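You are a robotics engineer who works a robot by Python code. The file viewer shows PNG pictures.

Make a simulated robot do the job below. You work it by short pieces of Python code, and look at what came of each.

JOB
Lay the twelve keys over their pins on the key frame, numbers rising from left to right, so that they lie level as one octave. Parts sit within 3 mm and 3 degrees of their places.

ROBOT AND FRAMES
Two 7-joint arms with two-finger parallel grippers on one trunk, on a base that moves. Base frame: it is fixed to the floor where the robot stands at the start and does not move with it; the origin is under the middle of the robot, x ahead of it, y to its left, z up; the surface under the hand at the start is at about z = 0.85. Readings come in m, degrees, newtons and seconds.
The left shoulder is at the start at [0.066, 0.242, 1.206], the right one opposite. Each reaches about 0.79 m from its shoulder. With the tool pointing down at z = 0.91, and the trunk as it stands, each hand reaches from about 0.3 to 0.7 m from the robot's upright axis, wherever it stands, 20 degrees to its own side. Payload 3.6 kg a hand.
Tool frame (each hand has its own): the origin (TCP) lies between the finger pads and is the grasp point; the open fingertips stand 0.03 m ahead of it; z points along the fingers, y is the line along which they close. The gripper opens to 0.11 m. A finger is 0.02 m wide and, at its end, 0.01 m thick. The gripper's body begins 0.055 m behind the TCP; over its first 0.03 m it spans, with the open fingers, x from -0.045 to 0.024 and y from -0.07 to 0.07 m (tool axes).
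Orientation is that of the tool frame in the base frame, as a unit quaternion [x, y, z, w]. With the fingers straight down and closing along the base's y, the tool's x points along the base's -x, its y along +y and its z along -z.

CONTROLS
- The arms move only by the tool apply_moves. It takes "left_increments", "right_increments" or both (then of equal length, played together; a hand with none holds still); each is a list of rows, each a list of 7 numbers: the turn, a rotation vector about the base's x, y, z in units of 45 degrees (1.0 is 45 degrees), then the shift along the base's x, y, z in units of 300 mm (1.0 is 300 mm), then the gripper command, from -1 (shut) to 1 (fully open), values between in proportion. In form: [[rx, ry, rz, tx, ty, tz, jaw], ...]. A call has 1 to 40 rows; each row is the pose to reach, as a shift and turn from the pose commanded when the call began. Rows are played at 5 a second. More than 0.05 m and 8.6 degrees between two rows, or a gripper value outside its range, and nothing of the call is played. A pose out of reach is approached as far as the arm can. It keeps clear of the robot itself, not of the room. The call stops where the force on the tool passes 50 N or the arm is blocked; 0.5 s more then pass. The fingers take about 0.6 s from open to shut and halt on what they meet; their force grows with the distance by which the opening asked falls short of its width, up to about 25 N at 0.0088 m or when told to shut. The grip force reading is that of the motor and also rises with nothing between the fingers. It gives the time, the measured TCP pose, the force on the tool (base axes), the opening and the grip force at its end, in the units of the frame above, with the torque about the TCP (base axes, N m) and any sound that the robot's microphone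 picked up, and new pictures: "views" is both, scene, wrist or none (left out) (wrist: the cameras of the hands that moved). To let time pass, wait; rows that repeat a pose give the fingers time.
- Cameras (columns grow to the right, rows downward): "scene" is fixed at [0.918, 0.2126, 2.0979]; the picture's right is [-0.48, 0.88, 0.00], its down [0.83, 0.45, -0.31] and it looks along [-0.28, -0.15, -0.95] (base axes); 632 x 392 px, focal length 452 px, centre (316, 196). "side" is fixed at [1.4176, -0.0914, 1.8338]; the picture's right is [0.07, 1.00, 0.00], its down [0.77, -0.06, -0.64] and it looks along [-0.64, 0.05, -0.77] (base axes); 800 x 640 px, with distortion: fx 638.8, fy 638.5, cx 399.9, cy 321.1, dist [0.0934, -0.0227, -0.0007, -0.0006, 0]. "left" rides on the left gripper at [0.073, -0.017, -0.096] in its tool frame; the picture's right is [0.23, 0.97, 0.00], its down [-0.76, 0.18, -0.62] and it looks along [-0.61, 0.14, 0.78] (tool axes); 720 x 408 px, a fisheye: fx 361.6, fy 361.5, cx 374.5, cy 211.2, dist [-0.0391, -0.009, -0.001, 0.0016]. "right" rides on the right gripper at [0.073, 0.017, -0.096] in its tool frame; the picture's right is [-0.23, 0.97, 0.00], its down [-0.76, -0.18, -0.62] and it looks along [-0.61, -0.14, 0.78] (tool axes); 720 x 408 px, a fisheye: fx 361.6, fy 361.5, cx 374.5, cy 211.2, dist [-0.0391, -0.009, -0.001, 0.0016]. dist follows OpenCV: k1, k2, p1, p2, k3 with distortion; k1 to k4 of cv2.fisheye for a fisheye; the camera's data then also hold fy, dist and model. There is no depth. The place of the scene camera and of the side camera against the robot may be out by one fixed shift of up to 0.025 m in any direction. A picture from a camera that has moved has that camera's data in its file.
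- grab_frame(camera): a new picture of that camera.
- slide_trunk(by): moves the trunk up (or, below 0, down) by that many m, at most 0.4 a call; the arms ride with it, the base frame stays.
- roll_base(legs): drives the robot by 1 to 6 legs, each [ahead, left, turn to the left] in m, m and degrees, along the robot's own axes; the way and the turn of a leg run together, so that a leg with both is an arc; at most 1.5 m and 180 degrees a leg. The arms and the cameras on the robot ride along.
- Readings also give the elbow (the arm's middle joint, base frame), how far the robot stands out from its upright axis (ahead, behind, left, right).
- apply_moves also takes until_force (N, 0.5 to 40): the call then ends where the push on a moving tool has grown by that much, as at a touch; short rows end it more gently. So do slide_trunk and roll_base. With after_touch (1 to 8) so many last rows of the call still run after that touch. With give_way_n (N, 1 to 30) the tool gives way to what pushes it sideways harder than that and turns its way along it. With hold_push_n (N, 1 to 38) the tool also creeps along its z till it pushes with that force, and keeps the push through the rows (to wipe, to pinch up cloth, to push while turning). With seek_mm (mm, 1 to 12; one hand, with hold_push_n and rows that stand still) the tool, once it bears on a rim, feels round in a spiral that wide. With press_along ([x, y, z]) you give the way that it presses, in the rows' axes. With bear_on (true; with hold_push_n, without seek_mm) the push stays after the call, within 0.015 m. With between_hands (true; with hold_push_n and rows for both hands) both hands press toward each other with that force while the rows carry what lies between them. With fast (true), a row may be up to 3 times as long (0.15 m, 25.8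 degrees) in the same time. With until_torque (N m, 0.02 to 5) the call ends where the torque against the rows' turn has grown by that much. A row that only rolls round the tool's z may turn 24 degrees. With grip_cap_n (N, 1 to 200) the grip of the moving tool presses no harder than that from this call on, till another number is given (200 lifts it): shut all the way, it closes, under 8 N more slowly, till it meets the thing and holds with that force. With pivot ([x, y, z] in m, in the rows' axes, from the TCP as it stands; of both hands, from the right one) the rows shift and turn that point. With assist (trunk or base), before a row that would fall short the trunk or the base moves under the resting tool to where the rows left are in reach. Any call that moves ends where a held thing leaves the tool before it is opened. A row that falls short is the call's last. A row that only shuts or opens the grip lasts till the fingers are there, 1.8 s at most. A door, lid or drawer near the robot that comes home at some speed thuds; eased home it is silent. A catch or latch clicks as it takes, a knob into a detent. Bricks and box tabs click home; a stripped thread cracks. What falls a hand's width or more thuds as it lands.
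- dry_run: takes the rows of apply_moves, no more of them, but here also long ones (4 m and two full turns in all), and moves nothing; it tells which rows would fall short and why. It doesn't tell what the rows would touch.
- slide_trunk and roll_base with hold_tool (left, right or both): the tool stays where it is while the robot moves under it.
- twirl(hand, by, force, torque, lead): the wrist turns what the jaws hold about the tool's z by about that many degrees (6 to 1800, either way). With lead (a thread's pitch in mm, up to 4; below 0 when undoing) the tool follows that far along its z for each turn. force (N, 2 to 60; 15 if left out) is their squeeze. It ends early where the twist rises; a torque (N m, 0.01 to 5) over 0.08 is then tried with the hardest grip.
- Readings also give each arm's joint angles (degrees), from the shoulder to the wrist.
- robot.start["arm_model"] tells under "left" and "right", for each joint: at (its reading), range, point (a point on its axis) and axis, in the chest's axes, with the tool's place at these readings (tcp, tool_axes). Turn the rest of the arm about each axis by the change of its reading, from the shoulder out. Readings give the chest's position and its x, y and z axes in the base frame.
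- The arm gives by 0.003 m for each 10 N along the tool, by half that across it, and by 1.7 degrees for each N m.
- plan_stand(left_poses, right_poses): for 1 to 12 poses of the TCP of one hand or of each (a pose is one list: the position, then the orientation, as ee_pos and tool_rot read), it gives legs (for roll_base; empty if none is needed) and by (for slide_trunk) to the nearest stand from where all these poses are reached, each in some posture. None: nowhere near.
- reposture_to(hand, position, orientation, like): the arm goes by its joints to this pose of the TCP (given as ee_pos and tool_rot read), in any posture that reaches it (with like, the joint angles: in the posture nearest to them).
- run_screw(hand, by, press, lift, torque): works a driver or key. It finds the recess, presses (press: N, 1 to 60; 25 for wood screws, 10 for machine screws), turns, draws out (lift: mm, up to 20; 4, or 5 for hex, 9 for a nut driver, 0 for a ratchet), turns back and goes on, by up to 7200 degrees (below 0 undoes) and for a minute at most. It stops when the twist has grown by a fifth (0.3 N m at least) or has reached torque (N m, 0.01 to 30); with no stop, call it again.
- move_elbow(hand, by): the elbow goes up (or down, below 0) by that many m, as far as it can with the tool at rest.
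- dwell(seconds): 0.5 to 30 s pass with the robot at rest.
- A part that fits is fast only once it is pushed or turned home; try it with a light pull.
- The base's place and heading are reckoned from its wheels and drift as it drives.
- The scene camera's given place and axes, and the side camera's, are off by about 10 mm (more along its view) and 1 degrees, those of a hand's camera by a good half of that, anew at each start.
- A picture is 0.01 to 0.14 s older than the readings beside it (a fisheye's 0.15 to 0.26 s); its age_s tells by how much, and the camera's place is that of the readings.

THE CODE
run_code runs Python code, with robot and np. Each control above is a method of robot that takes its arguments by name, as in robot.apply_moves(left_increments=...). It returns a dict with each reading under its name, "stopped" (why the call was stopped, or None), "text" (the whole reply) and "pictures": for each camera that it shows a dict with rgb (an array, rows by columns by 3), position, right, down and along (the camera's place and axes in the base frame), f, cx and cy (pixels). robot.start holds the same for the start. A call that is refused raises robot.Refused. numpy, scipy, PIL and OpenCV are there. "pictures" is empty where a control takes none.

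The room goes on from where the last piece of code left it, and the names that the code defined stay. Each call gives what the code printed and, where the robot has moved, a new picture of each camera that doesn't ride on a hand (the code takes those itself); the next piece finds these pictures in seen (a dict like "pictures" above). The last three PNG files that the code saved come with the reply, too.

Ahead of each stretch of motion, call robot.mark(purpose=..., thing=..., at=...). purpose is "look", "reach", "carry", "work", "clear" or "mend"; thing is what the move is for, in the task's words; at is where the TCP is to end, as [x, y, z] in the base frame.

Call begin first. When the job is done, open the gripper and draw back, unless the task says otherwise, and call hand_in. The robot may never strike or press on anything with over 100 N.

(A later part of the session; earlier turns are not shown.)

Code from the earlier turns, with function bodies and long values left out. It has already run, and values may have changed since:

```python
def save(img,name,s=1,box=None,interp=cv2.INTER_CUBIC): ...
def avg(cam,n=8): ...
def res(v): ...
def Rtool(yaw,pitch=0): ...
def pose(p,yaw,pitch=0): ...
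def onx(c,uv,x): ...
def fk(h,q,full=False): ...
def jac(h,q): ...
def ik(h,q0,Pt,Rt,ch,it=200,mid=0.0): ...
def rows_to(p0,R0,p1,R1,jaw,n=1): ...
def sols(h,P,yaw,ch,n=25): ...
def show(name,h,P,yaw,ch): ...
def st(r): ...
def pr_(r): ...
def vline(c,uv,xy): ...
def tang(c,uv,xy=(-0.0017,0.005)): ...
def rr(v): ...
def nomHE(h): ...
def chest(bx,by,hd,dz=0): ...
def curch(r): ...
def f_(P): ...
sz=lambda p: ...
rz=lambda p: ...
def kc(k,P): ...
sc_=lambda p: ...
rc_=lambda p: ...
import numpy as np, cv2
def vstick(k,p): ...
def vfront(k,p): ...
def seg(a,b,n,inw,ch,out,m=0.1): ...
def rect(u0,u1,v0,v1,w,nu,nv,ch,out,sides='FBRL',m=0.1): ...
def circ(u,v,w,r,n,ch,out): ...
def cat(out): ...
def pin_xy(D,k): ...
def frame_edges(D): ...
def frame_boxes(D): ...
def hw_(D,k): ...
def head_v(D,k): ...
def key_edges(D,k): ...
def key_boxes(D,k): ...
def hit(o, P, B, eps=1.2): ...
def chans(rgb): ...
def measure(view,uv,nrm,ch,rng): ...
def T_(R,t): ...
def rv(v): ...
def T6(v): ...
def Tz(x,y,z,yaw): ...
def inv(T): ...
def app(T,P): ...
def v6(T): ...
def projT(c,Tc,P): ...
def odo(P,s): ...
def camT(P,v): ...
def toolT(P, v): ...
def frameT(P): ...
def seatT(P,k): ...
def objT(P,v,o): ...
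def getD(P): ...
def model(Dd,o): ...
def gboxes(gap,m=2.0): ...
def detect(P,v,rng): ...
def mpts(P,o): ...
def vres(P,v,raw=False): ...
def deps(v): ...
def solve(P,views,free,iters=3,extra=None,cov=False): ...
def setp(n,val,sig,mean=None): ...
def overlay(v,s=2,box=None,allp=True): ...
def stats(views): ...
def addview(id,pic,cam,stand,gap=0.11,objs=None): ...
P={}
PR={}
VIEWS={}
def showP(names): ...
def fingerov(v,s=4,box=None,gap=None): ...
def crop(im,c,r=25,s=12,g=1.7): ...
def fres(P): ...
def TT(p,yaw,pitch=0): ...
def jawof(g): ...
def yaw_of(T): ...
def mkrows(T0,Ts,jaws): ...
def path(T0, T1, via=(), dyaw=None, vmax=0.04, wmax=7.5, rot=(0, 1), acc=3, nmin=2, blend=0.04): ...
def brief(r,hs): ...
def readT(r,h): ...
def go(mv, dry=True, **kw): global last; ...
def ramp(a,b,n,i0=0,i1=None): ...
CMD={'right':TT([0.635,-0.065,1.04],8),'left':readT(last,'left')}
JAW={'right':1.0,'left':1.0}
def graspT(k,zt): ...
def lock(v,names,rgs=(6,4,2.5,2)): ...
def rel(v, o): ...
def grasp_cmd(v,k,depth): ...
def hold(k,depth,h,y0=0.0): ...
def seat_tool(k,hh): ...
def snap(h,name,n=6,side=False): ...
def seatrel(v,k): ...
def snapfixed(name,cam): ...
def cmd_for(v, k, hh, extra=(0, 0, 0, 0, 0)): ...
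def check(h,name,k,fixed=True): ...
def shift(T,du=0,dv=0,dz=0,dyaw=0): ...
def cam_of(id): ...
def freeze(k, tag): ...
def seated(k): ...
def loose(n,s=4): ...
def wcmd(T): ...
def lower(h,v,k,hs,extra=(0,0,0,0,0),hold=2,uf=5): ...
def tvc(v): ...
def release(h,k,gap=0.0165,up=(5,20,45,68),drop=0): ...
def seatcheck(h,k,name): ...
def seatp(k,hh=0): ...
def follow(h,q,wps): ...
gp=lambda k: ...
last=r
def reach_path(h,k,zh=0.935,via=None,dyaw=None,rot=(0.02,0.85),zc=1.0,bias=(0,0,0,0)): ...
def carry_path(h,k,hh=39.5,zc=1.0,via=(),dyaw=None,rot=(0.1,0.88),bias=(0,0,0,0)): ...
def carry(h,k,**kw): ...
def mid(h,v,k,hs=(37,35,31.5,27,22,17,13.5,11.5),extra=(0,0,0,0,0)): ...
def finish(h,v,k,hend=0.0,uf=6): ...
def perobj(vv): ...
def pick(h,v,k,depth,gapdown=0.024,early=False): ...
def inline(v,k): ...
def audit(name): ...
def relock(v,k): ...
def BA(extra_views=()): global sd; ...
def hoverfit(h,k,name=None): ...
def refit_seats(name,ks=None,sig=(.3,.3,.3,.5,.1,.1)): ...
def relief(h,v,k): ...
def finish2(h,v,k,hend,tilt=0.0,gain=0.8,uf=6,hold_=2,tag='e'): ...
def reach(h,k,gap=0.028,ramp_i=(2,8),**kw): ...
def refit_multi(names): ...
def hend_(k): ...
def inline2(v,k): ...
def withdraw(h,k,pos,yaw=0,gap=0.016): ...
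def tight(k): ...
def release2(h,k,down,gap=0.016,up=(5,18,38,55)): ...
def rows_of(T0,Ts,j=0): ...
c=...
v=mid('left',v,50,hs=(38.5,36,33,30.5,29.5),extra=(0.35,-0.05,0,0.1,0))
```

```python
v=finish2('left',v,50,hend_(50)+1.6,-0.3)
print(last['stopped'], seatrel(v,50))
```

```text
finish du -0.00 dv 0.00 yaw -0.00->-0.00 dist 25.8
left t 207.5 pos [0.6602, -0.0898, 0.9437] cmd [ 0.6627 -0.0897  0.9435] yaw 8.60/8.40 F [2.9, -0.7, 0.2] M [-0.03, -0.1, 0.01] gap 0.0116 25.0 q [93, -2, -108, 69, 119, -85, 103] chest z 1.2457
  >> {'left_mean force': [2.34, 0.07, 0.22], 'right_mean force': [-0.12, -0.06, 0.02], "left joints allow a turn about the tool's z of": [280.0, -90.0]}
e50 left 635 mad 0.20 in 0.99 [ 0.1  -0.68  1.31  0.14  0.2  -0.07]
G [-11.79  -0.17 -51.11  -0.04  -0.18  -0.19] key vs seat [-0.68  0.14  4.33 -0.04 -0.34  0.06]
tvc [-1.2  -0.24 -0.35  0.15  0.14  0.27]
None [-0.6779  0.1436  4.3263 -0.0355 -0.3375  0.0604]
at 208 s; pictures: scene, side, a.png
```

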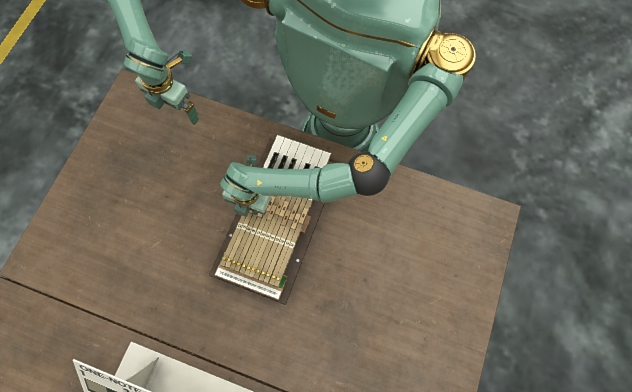

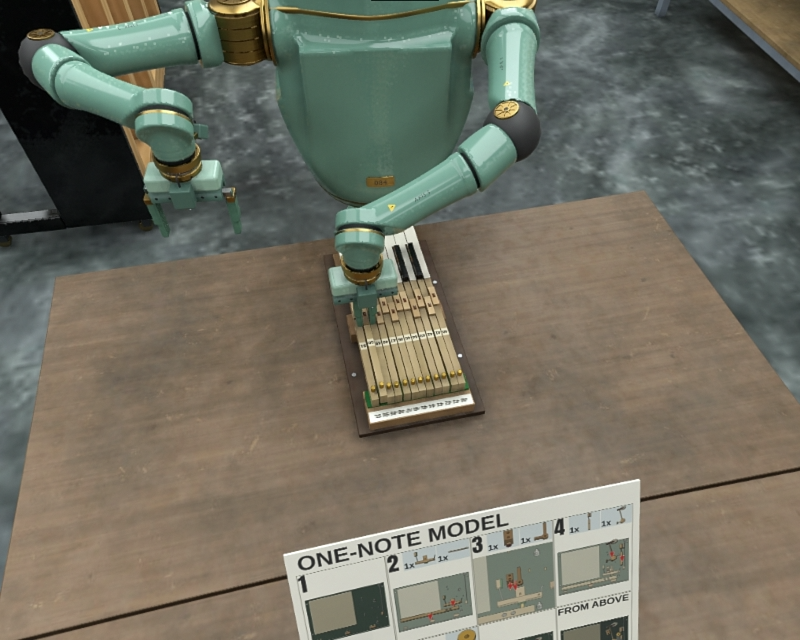

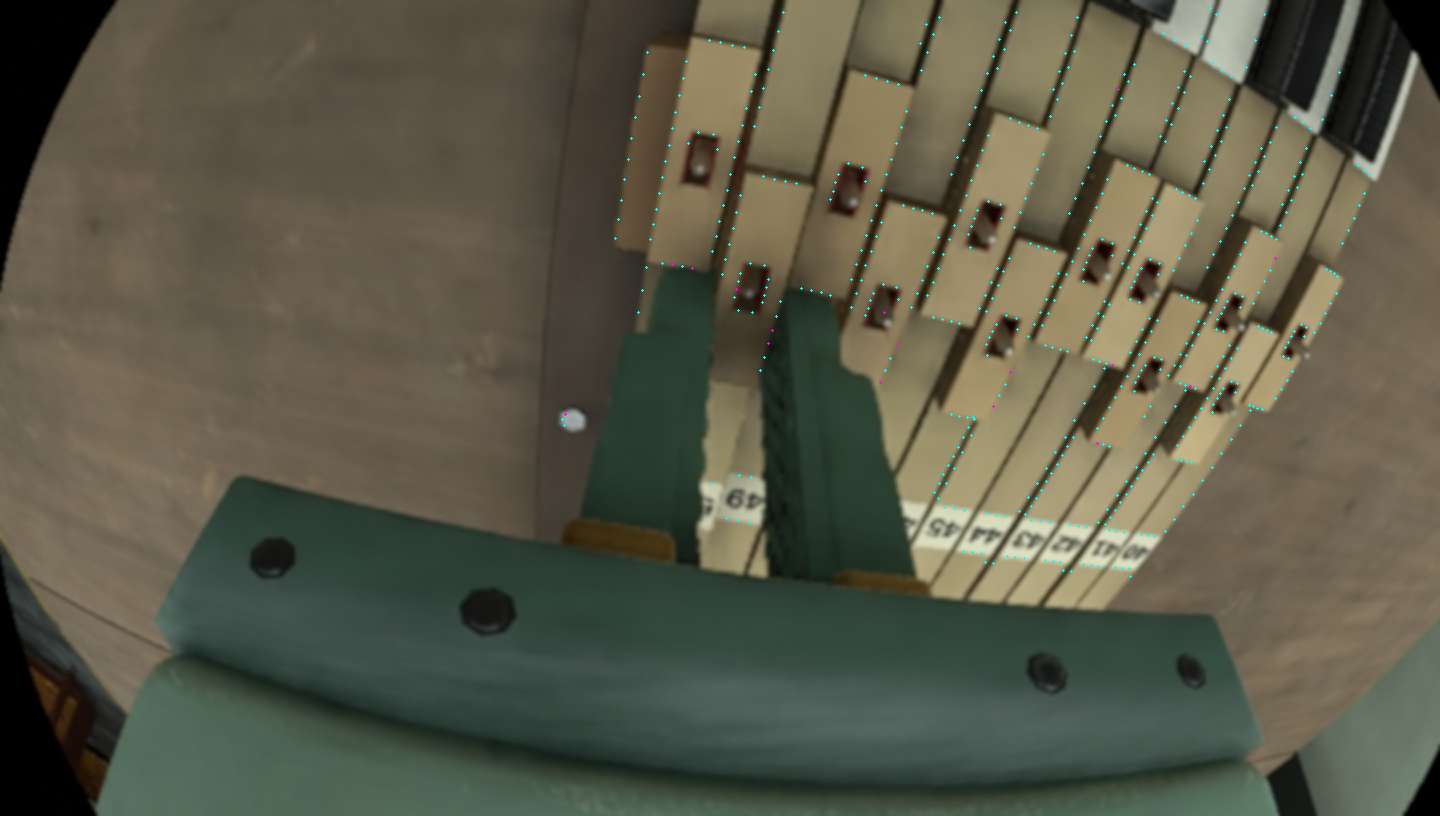

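```python
c=shift(CMD['left'],dx=1.0,dy=0.15)
robot.mark(purpose='clear',thing='key 50',at=list(map(float,shift(c,dz=60)[:3,3])))
r=go({'left':([c]+[shift(c,dz=u) for u in (5,18,40,60)],jawof(0.016))}); seated(50)
v=seatcheck('left',50,'s50'); refit_multi(['s50']); audit('s50'); save(overlay(v),'a.png')
```

```text
Traceback (most recent call last):
  File "code100", line 1, in <module>
    c=shift(CMD['left'],dx=1.0,dy=0.15)
TypeError: shift() got an unexpected keyword argument 'dx'. Did you mean 'du'?
at 208 s; pictures: none, as the robot has not moved
```

```python
c=shift(CMD['left'],du=1.0)
print(np.round((c[:3,3]-CMD['left'][:3,3])*1e3,2))
assert (c[0,3]-CMD['left'][0,3])>0.0005
robot.mark(purpose='clear',thing='key 50',at=list(map(float,shift(c,dz=60)[:3,3])))
r=go({'left':([c]+[shift(c,dz=u) for u in (5,18,40,60)],jawof(0.016))}); seated(50)
v=seatcheck('left',50,'s50'); refit_multi(['s50']); audit('s50'); save(overlay(v),'a.png')
```

```text
[0.99 0.15 0.  ]
left t 209.0 pos [0.6601, -0.0907, 1.004] cmd [ 0.6637 -0.0895  1.0035] yaw 8.60/8.40 F [0.2, 0.3, -1.3] M [-0.01, 0.01, 0.02] gap 0.0158 0.0 q [100, -1, -107, 72, 126, -90, 106] chest z 1.2487
  >> {"left joints allow a turn about the tool's z of": [300.0, -90.0]}
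s50 left 523 mad 0.14 in 0.99 [-1.15 -1.69  2.16  0.03  0.21 -0.06]
seated 50 [-0.46 -0.13 -0.5  -0.03 -0.1  -0.06]
s50 left 525 mad 0.13 in 0.99 [-1.25 -1.92  2.12 -0.03  0.23 -0.04]
40 [-0.41 -0.21 -0.51  0.17  0.04 -0.01]
41 [-0.37  0.21 -0.55 -0.02 -0.22  0.13]
42 [-0.38 -0.38 -0.48  0.19 -0.04 -0.07]
43 [-0.18  0.03 -0.4   0.19 -0.09  0.06]
44 [-0.03 -0.07 -0.62  0.23  0.01 -0.08]
45 [-0.44 -0.01 -0.39  0.03 -0.01  0.  ]
46 [-0.07 -0.03 -0.45  0.03  0.01 -0.  ]
47 [-0.28  0.07 -0.63 -0.07 -0.14  0.09]
48 [-0.13 -0.24 -0.73  0.26 -0.02 -0.19]
49 [-0.06 -0.37 -0.54  0.23  0.04  0.18]
50 [-0.44 -0.11 -0.54  0.07 -0.14 -0.04]
51 [ 0.22 -0.48 -0.51 -0.08  0.03 -0.24]
audit all as modelled
at 209 s; pictures: scene, side, a.png
```

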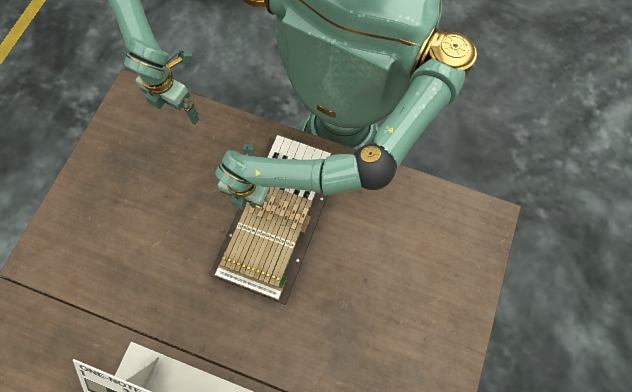

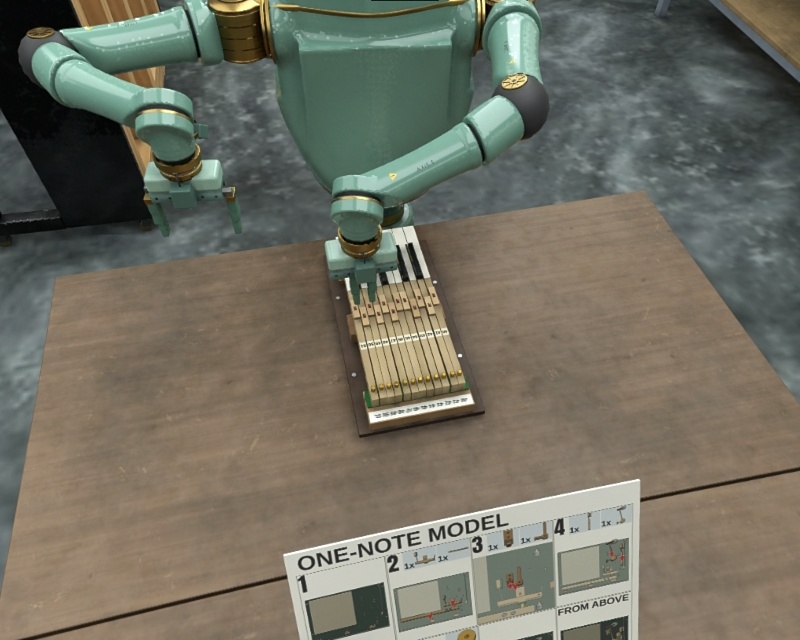

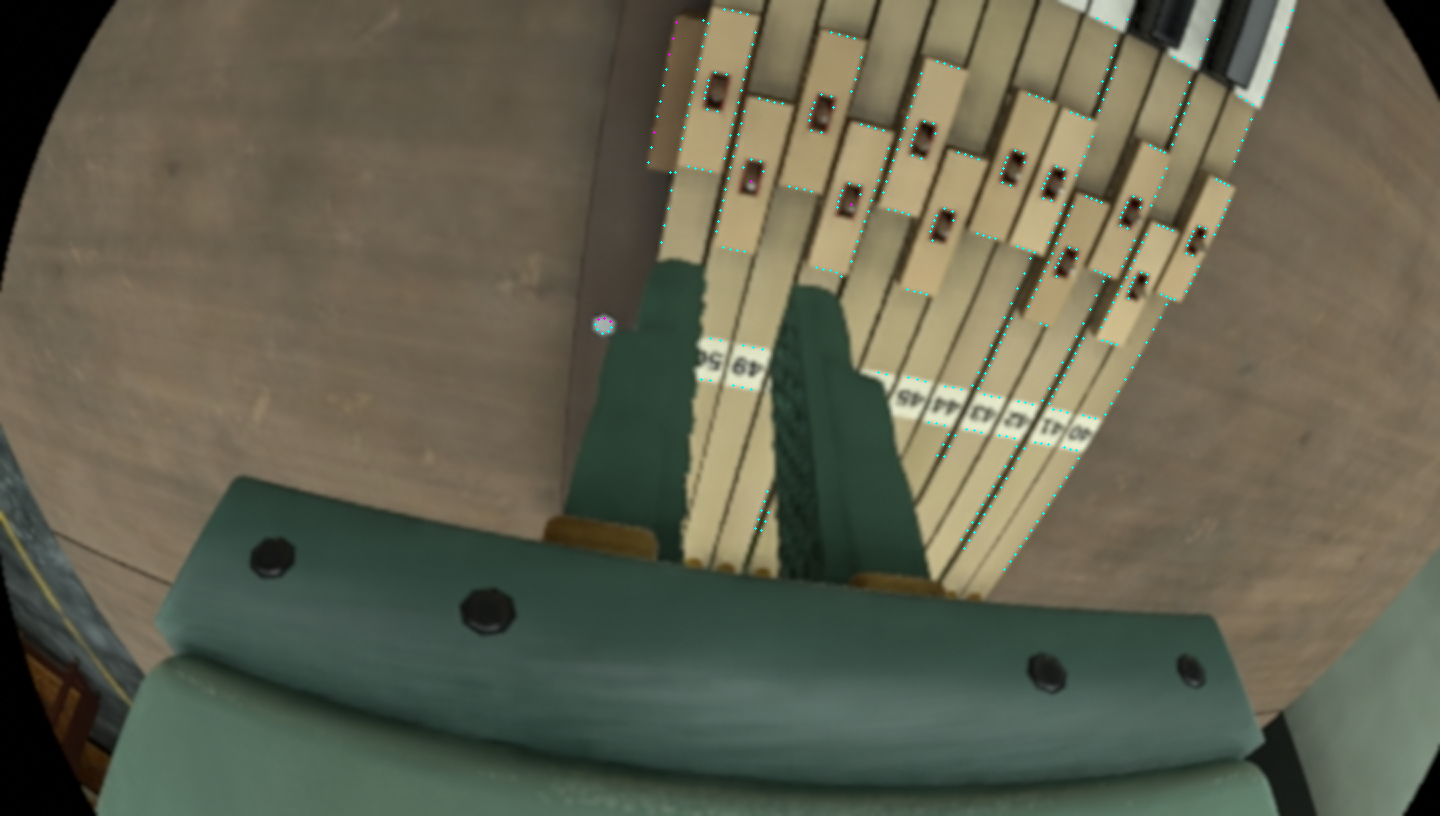

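```python
pos=[0.56,0.28,1.09]; T1=TT(pos,0); c=CMD['left']
robot.mark(purpose='clear',thing='key frame',at=pos)
Ts=path(c,T1,via=[[c[0,3]-0.005,c[1,3]+0.02,1.05]],rot=(0.2,1.0),blend=0.04,acc=2)
print(np.round([T[:3,3] for T in Ts],3))
r=go({'left':(Ts,ramp(JAW['left'],1,len(Ts),1,max(3,len(Ts)-3)))})
vs=[snapfixed('fin',c_) for c_ in ('side','scene')]
audit('fin')
from PIL import Image
im=np.asarray(avg('side',6)); 
print(type(im),im.shape,im.dtype)
Image.fromarray(np.clip(im,0,255).astype(np.uint8)).crop((310,210,510,450)).resize((1000,1200),Image.LANCZOS).save('side_zoom.png')
im=np.asarray(avg('scene',6))
Image.fromarray(np.clip(im,0,255).astype(np.uint8)).crop((195,120,355,315)).resize((960,1170),Image.LANCZOS).save('scene_zoom.png')
```

```text
[[ 0.662 -0.082  1.02 ]
 [ 0.655 -0.057  1.045]
 [ 0.645 -0.022  1.054]
 [ 0.635  0.013  1.059]
 [ 0.625  0.049  1.064]
 [ 0.615  0.084  1.068]
 [ 0.605  0.12   1.072]
 [ 0.595  0.155  1.076]
 [ 0.585  0.191  1.08 ]
 [ 0.575  0.227  1.084]
 [ 0.565  0.262  1.088]
 [ 0.56   0.28   1.09 ]]
left t 211.9 pos [0.5614, 0.2782, 1.0909] cmd [0.56 0.28 1.09] yaw 0.23/0.00 F [0.9, -0.9, 0.0] M [0.02, 0.01, 0.01] gap 0.1096 0.0 q [118, 70, -109, 122, 131, -106, 84] chest z 1.2486
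  >> {"left joints allow a turn about the tool's z of": [290.0, -90.0]}
audit all as modelled
<class 'numpy.ndarray'> () object
Traceback (most recent call last):
  File "code102", line 11, in <module>
    Image.fromarray(np.clip(im,0,255).astype(np.uint8)).crop((310,210,510,450)).resize((1000,1200),Image.LANCZOS).save('side_zoom.png')
                    ~~~~~~~^^^^^^^^^^
TypeError: '>=' not supported between instances of 'dict' and 'int'
at 212 s; pictures: scene, side
```

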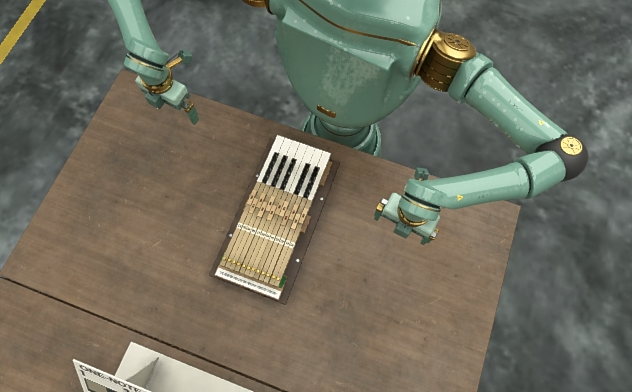

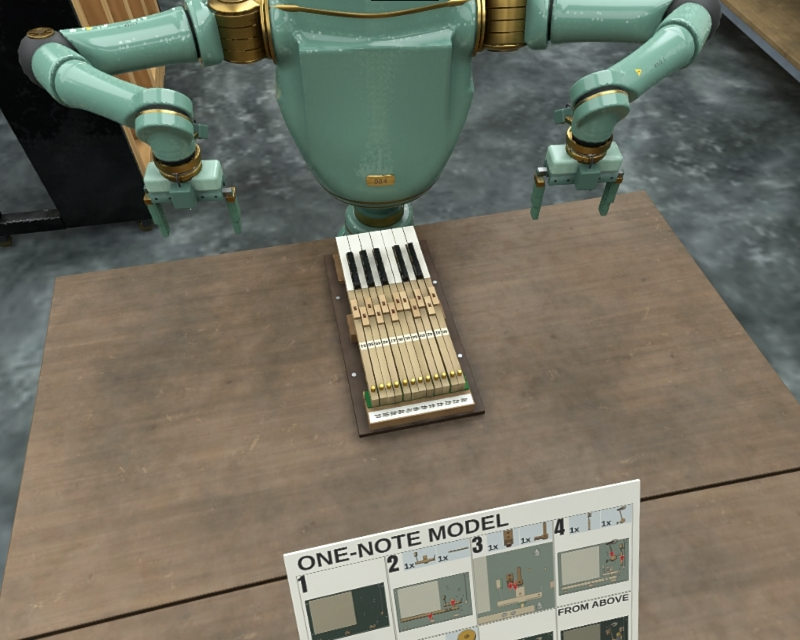

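```python
for cam,box,sz in (('side',(310,210,510,450),(1000,1200)),('scene',(195,120,355,315),(960,1170))):
    im=np.asarray(avg(cam,6)['rgb'])
    Image.fromarray(np.clip(im,0,255).astype(np.uint8)).crop(box).resize(sz,Image.LANCZOS).rotate(180).save(cam+'_zoom.png')
ks=list(range(40,52)); vv=[VIEWS['s50'],VIEWS['finside'],VIEWS['finscene']]
for k in ks: PR['S%d'%k]=(np.zeros(6),np.array([2,2,3,2,2,1.]))
for it in range(2):
    for x in vv: detect(P,x,2.0 if x['cam']=='left' else 1.3)
    solve(P,vv,['S%d'%k for k in ks],3)
for k in ks: print(k,np.round(P['S%d'%k],2))
```

```text
40 [-0.42 -0.22 -0.47  0.21  0.04 -0.02]
41 [-0.39  0.46 -0.54  0.44 -0.19  0.14]
42 [-0.4  -0.45 -0.43  0.12 -0.03 -0.06]
43 [-0.21  0.27 -0.36  0.7  -0.07  0.07]
44 [-0.04  0.03 -0.61  0.48  0.03 -0.08]
45 [-0.43  0.04 -0.42  0.11 -0.03 -0.02]
46 [-0.06 -0.01 -0.46  0.06  0.01  0.  ]
47 [-0.36  0.01 -0.53 -0.14 -0.04  0.13]
48 [-0.06  0.38 -0.82  1.43 -0.1  -0.28]
49 [-0.07 -0.28 -0.53  0.44  0.04  0.22]
50 [-0.44  0.06 -0.56  0.39 -0.14 -0.14]
51 [ 0.2  -0.89 -0.46 -0.89  0.05 -0.2 ]
at 212 s; pictures: side_zoom.png, scene_zoom.png
```

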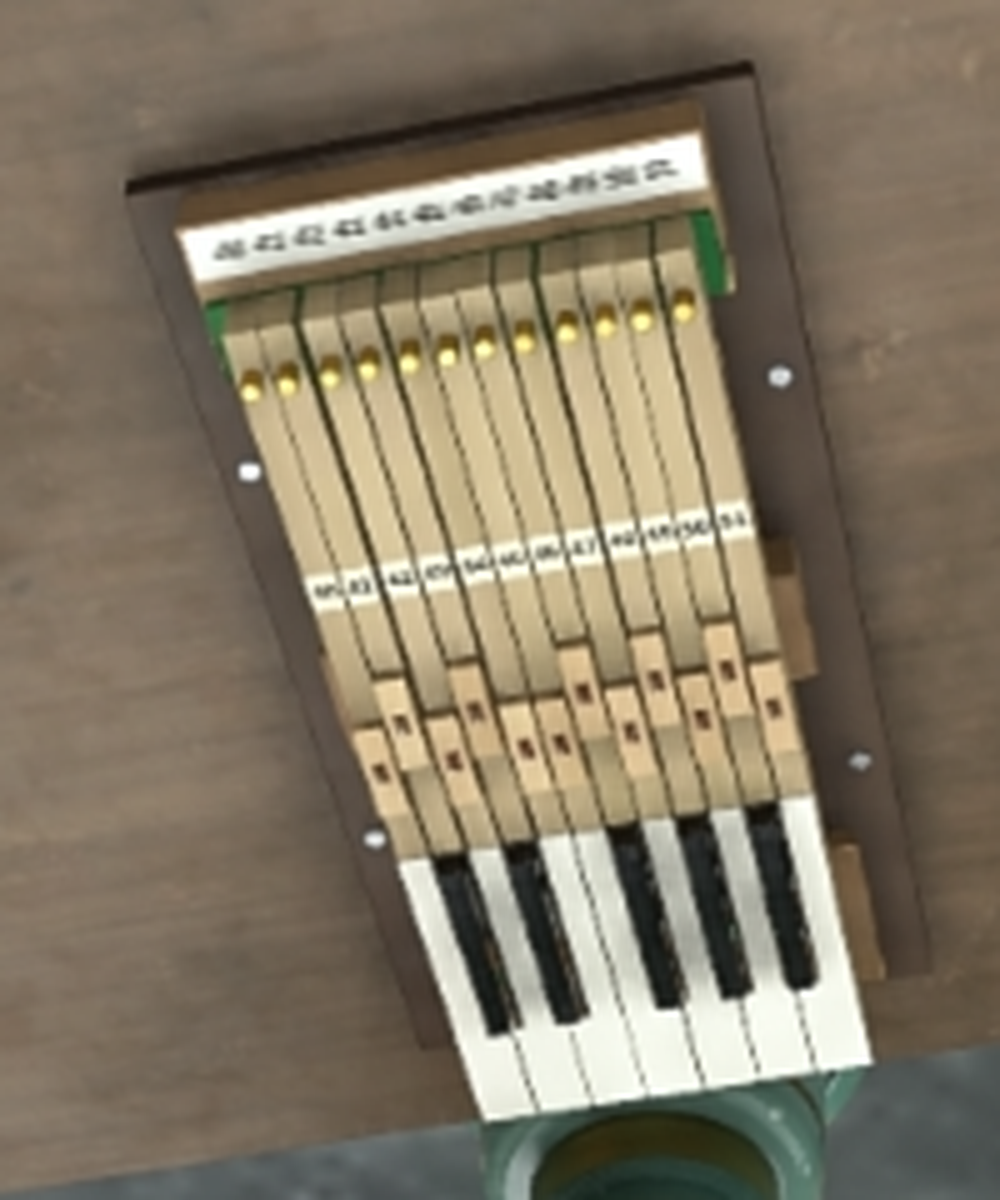

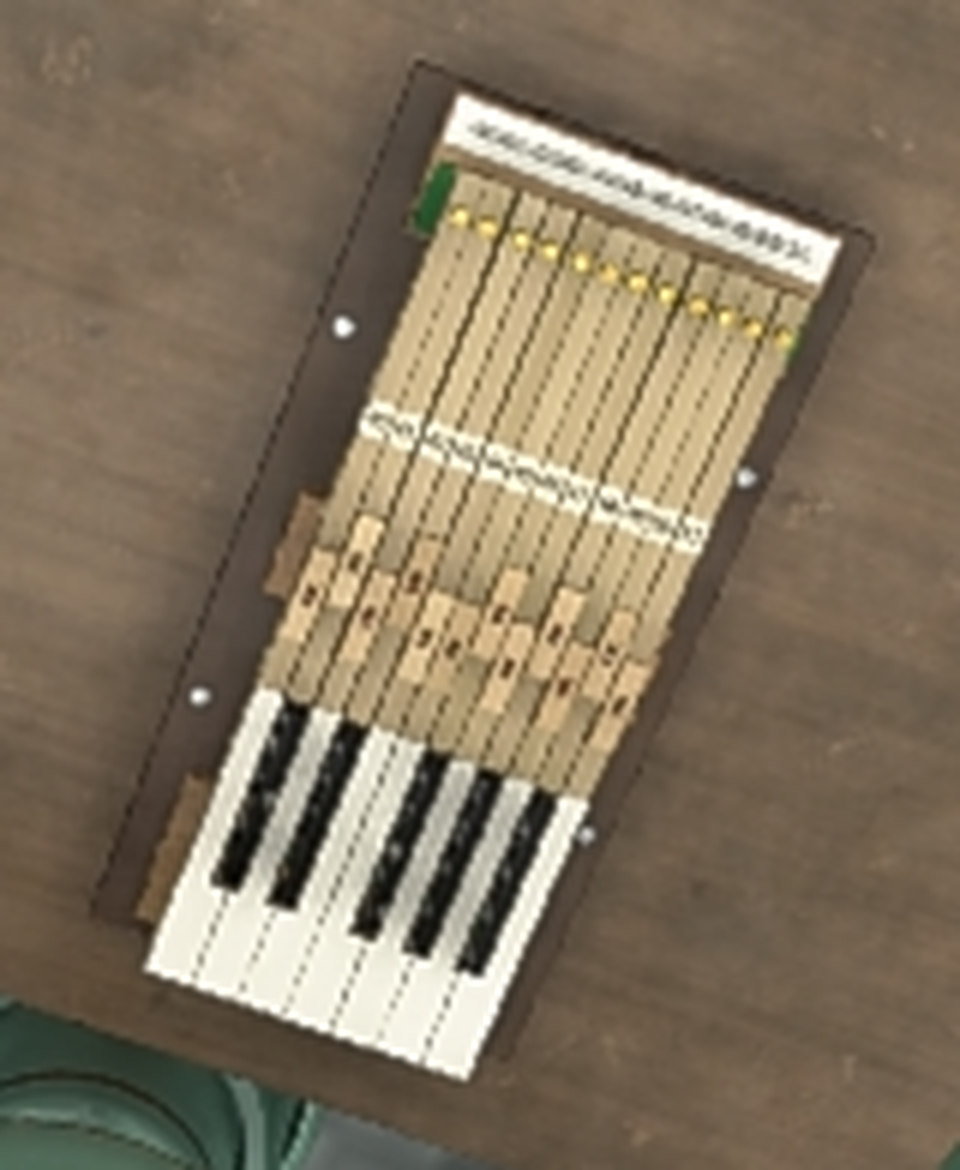

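Request:
hand_in()

```text
Handed in.
```

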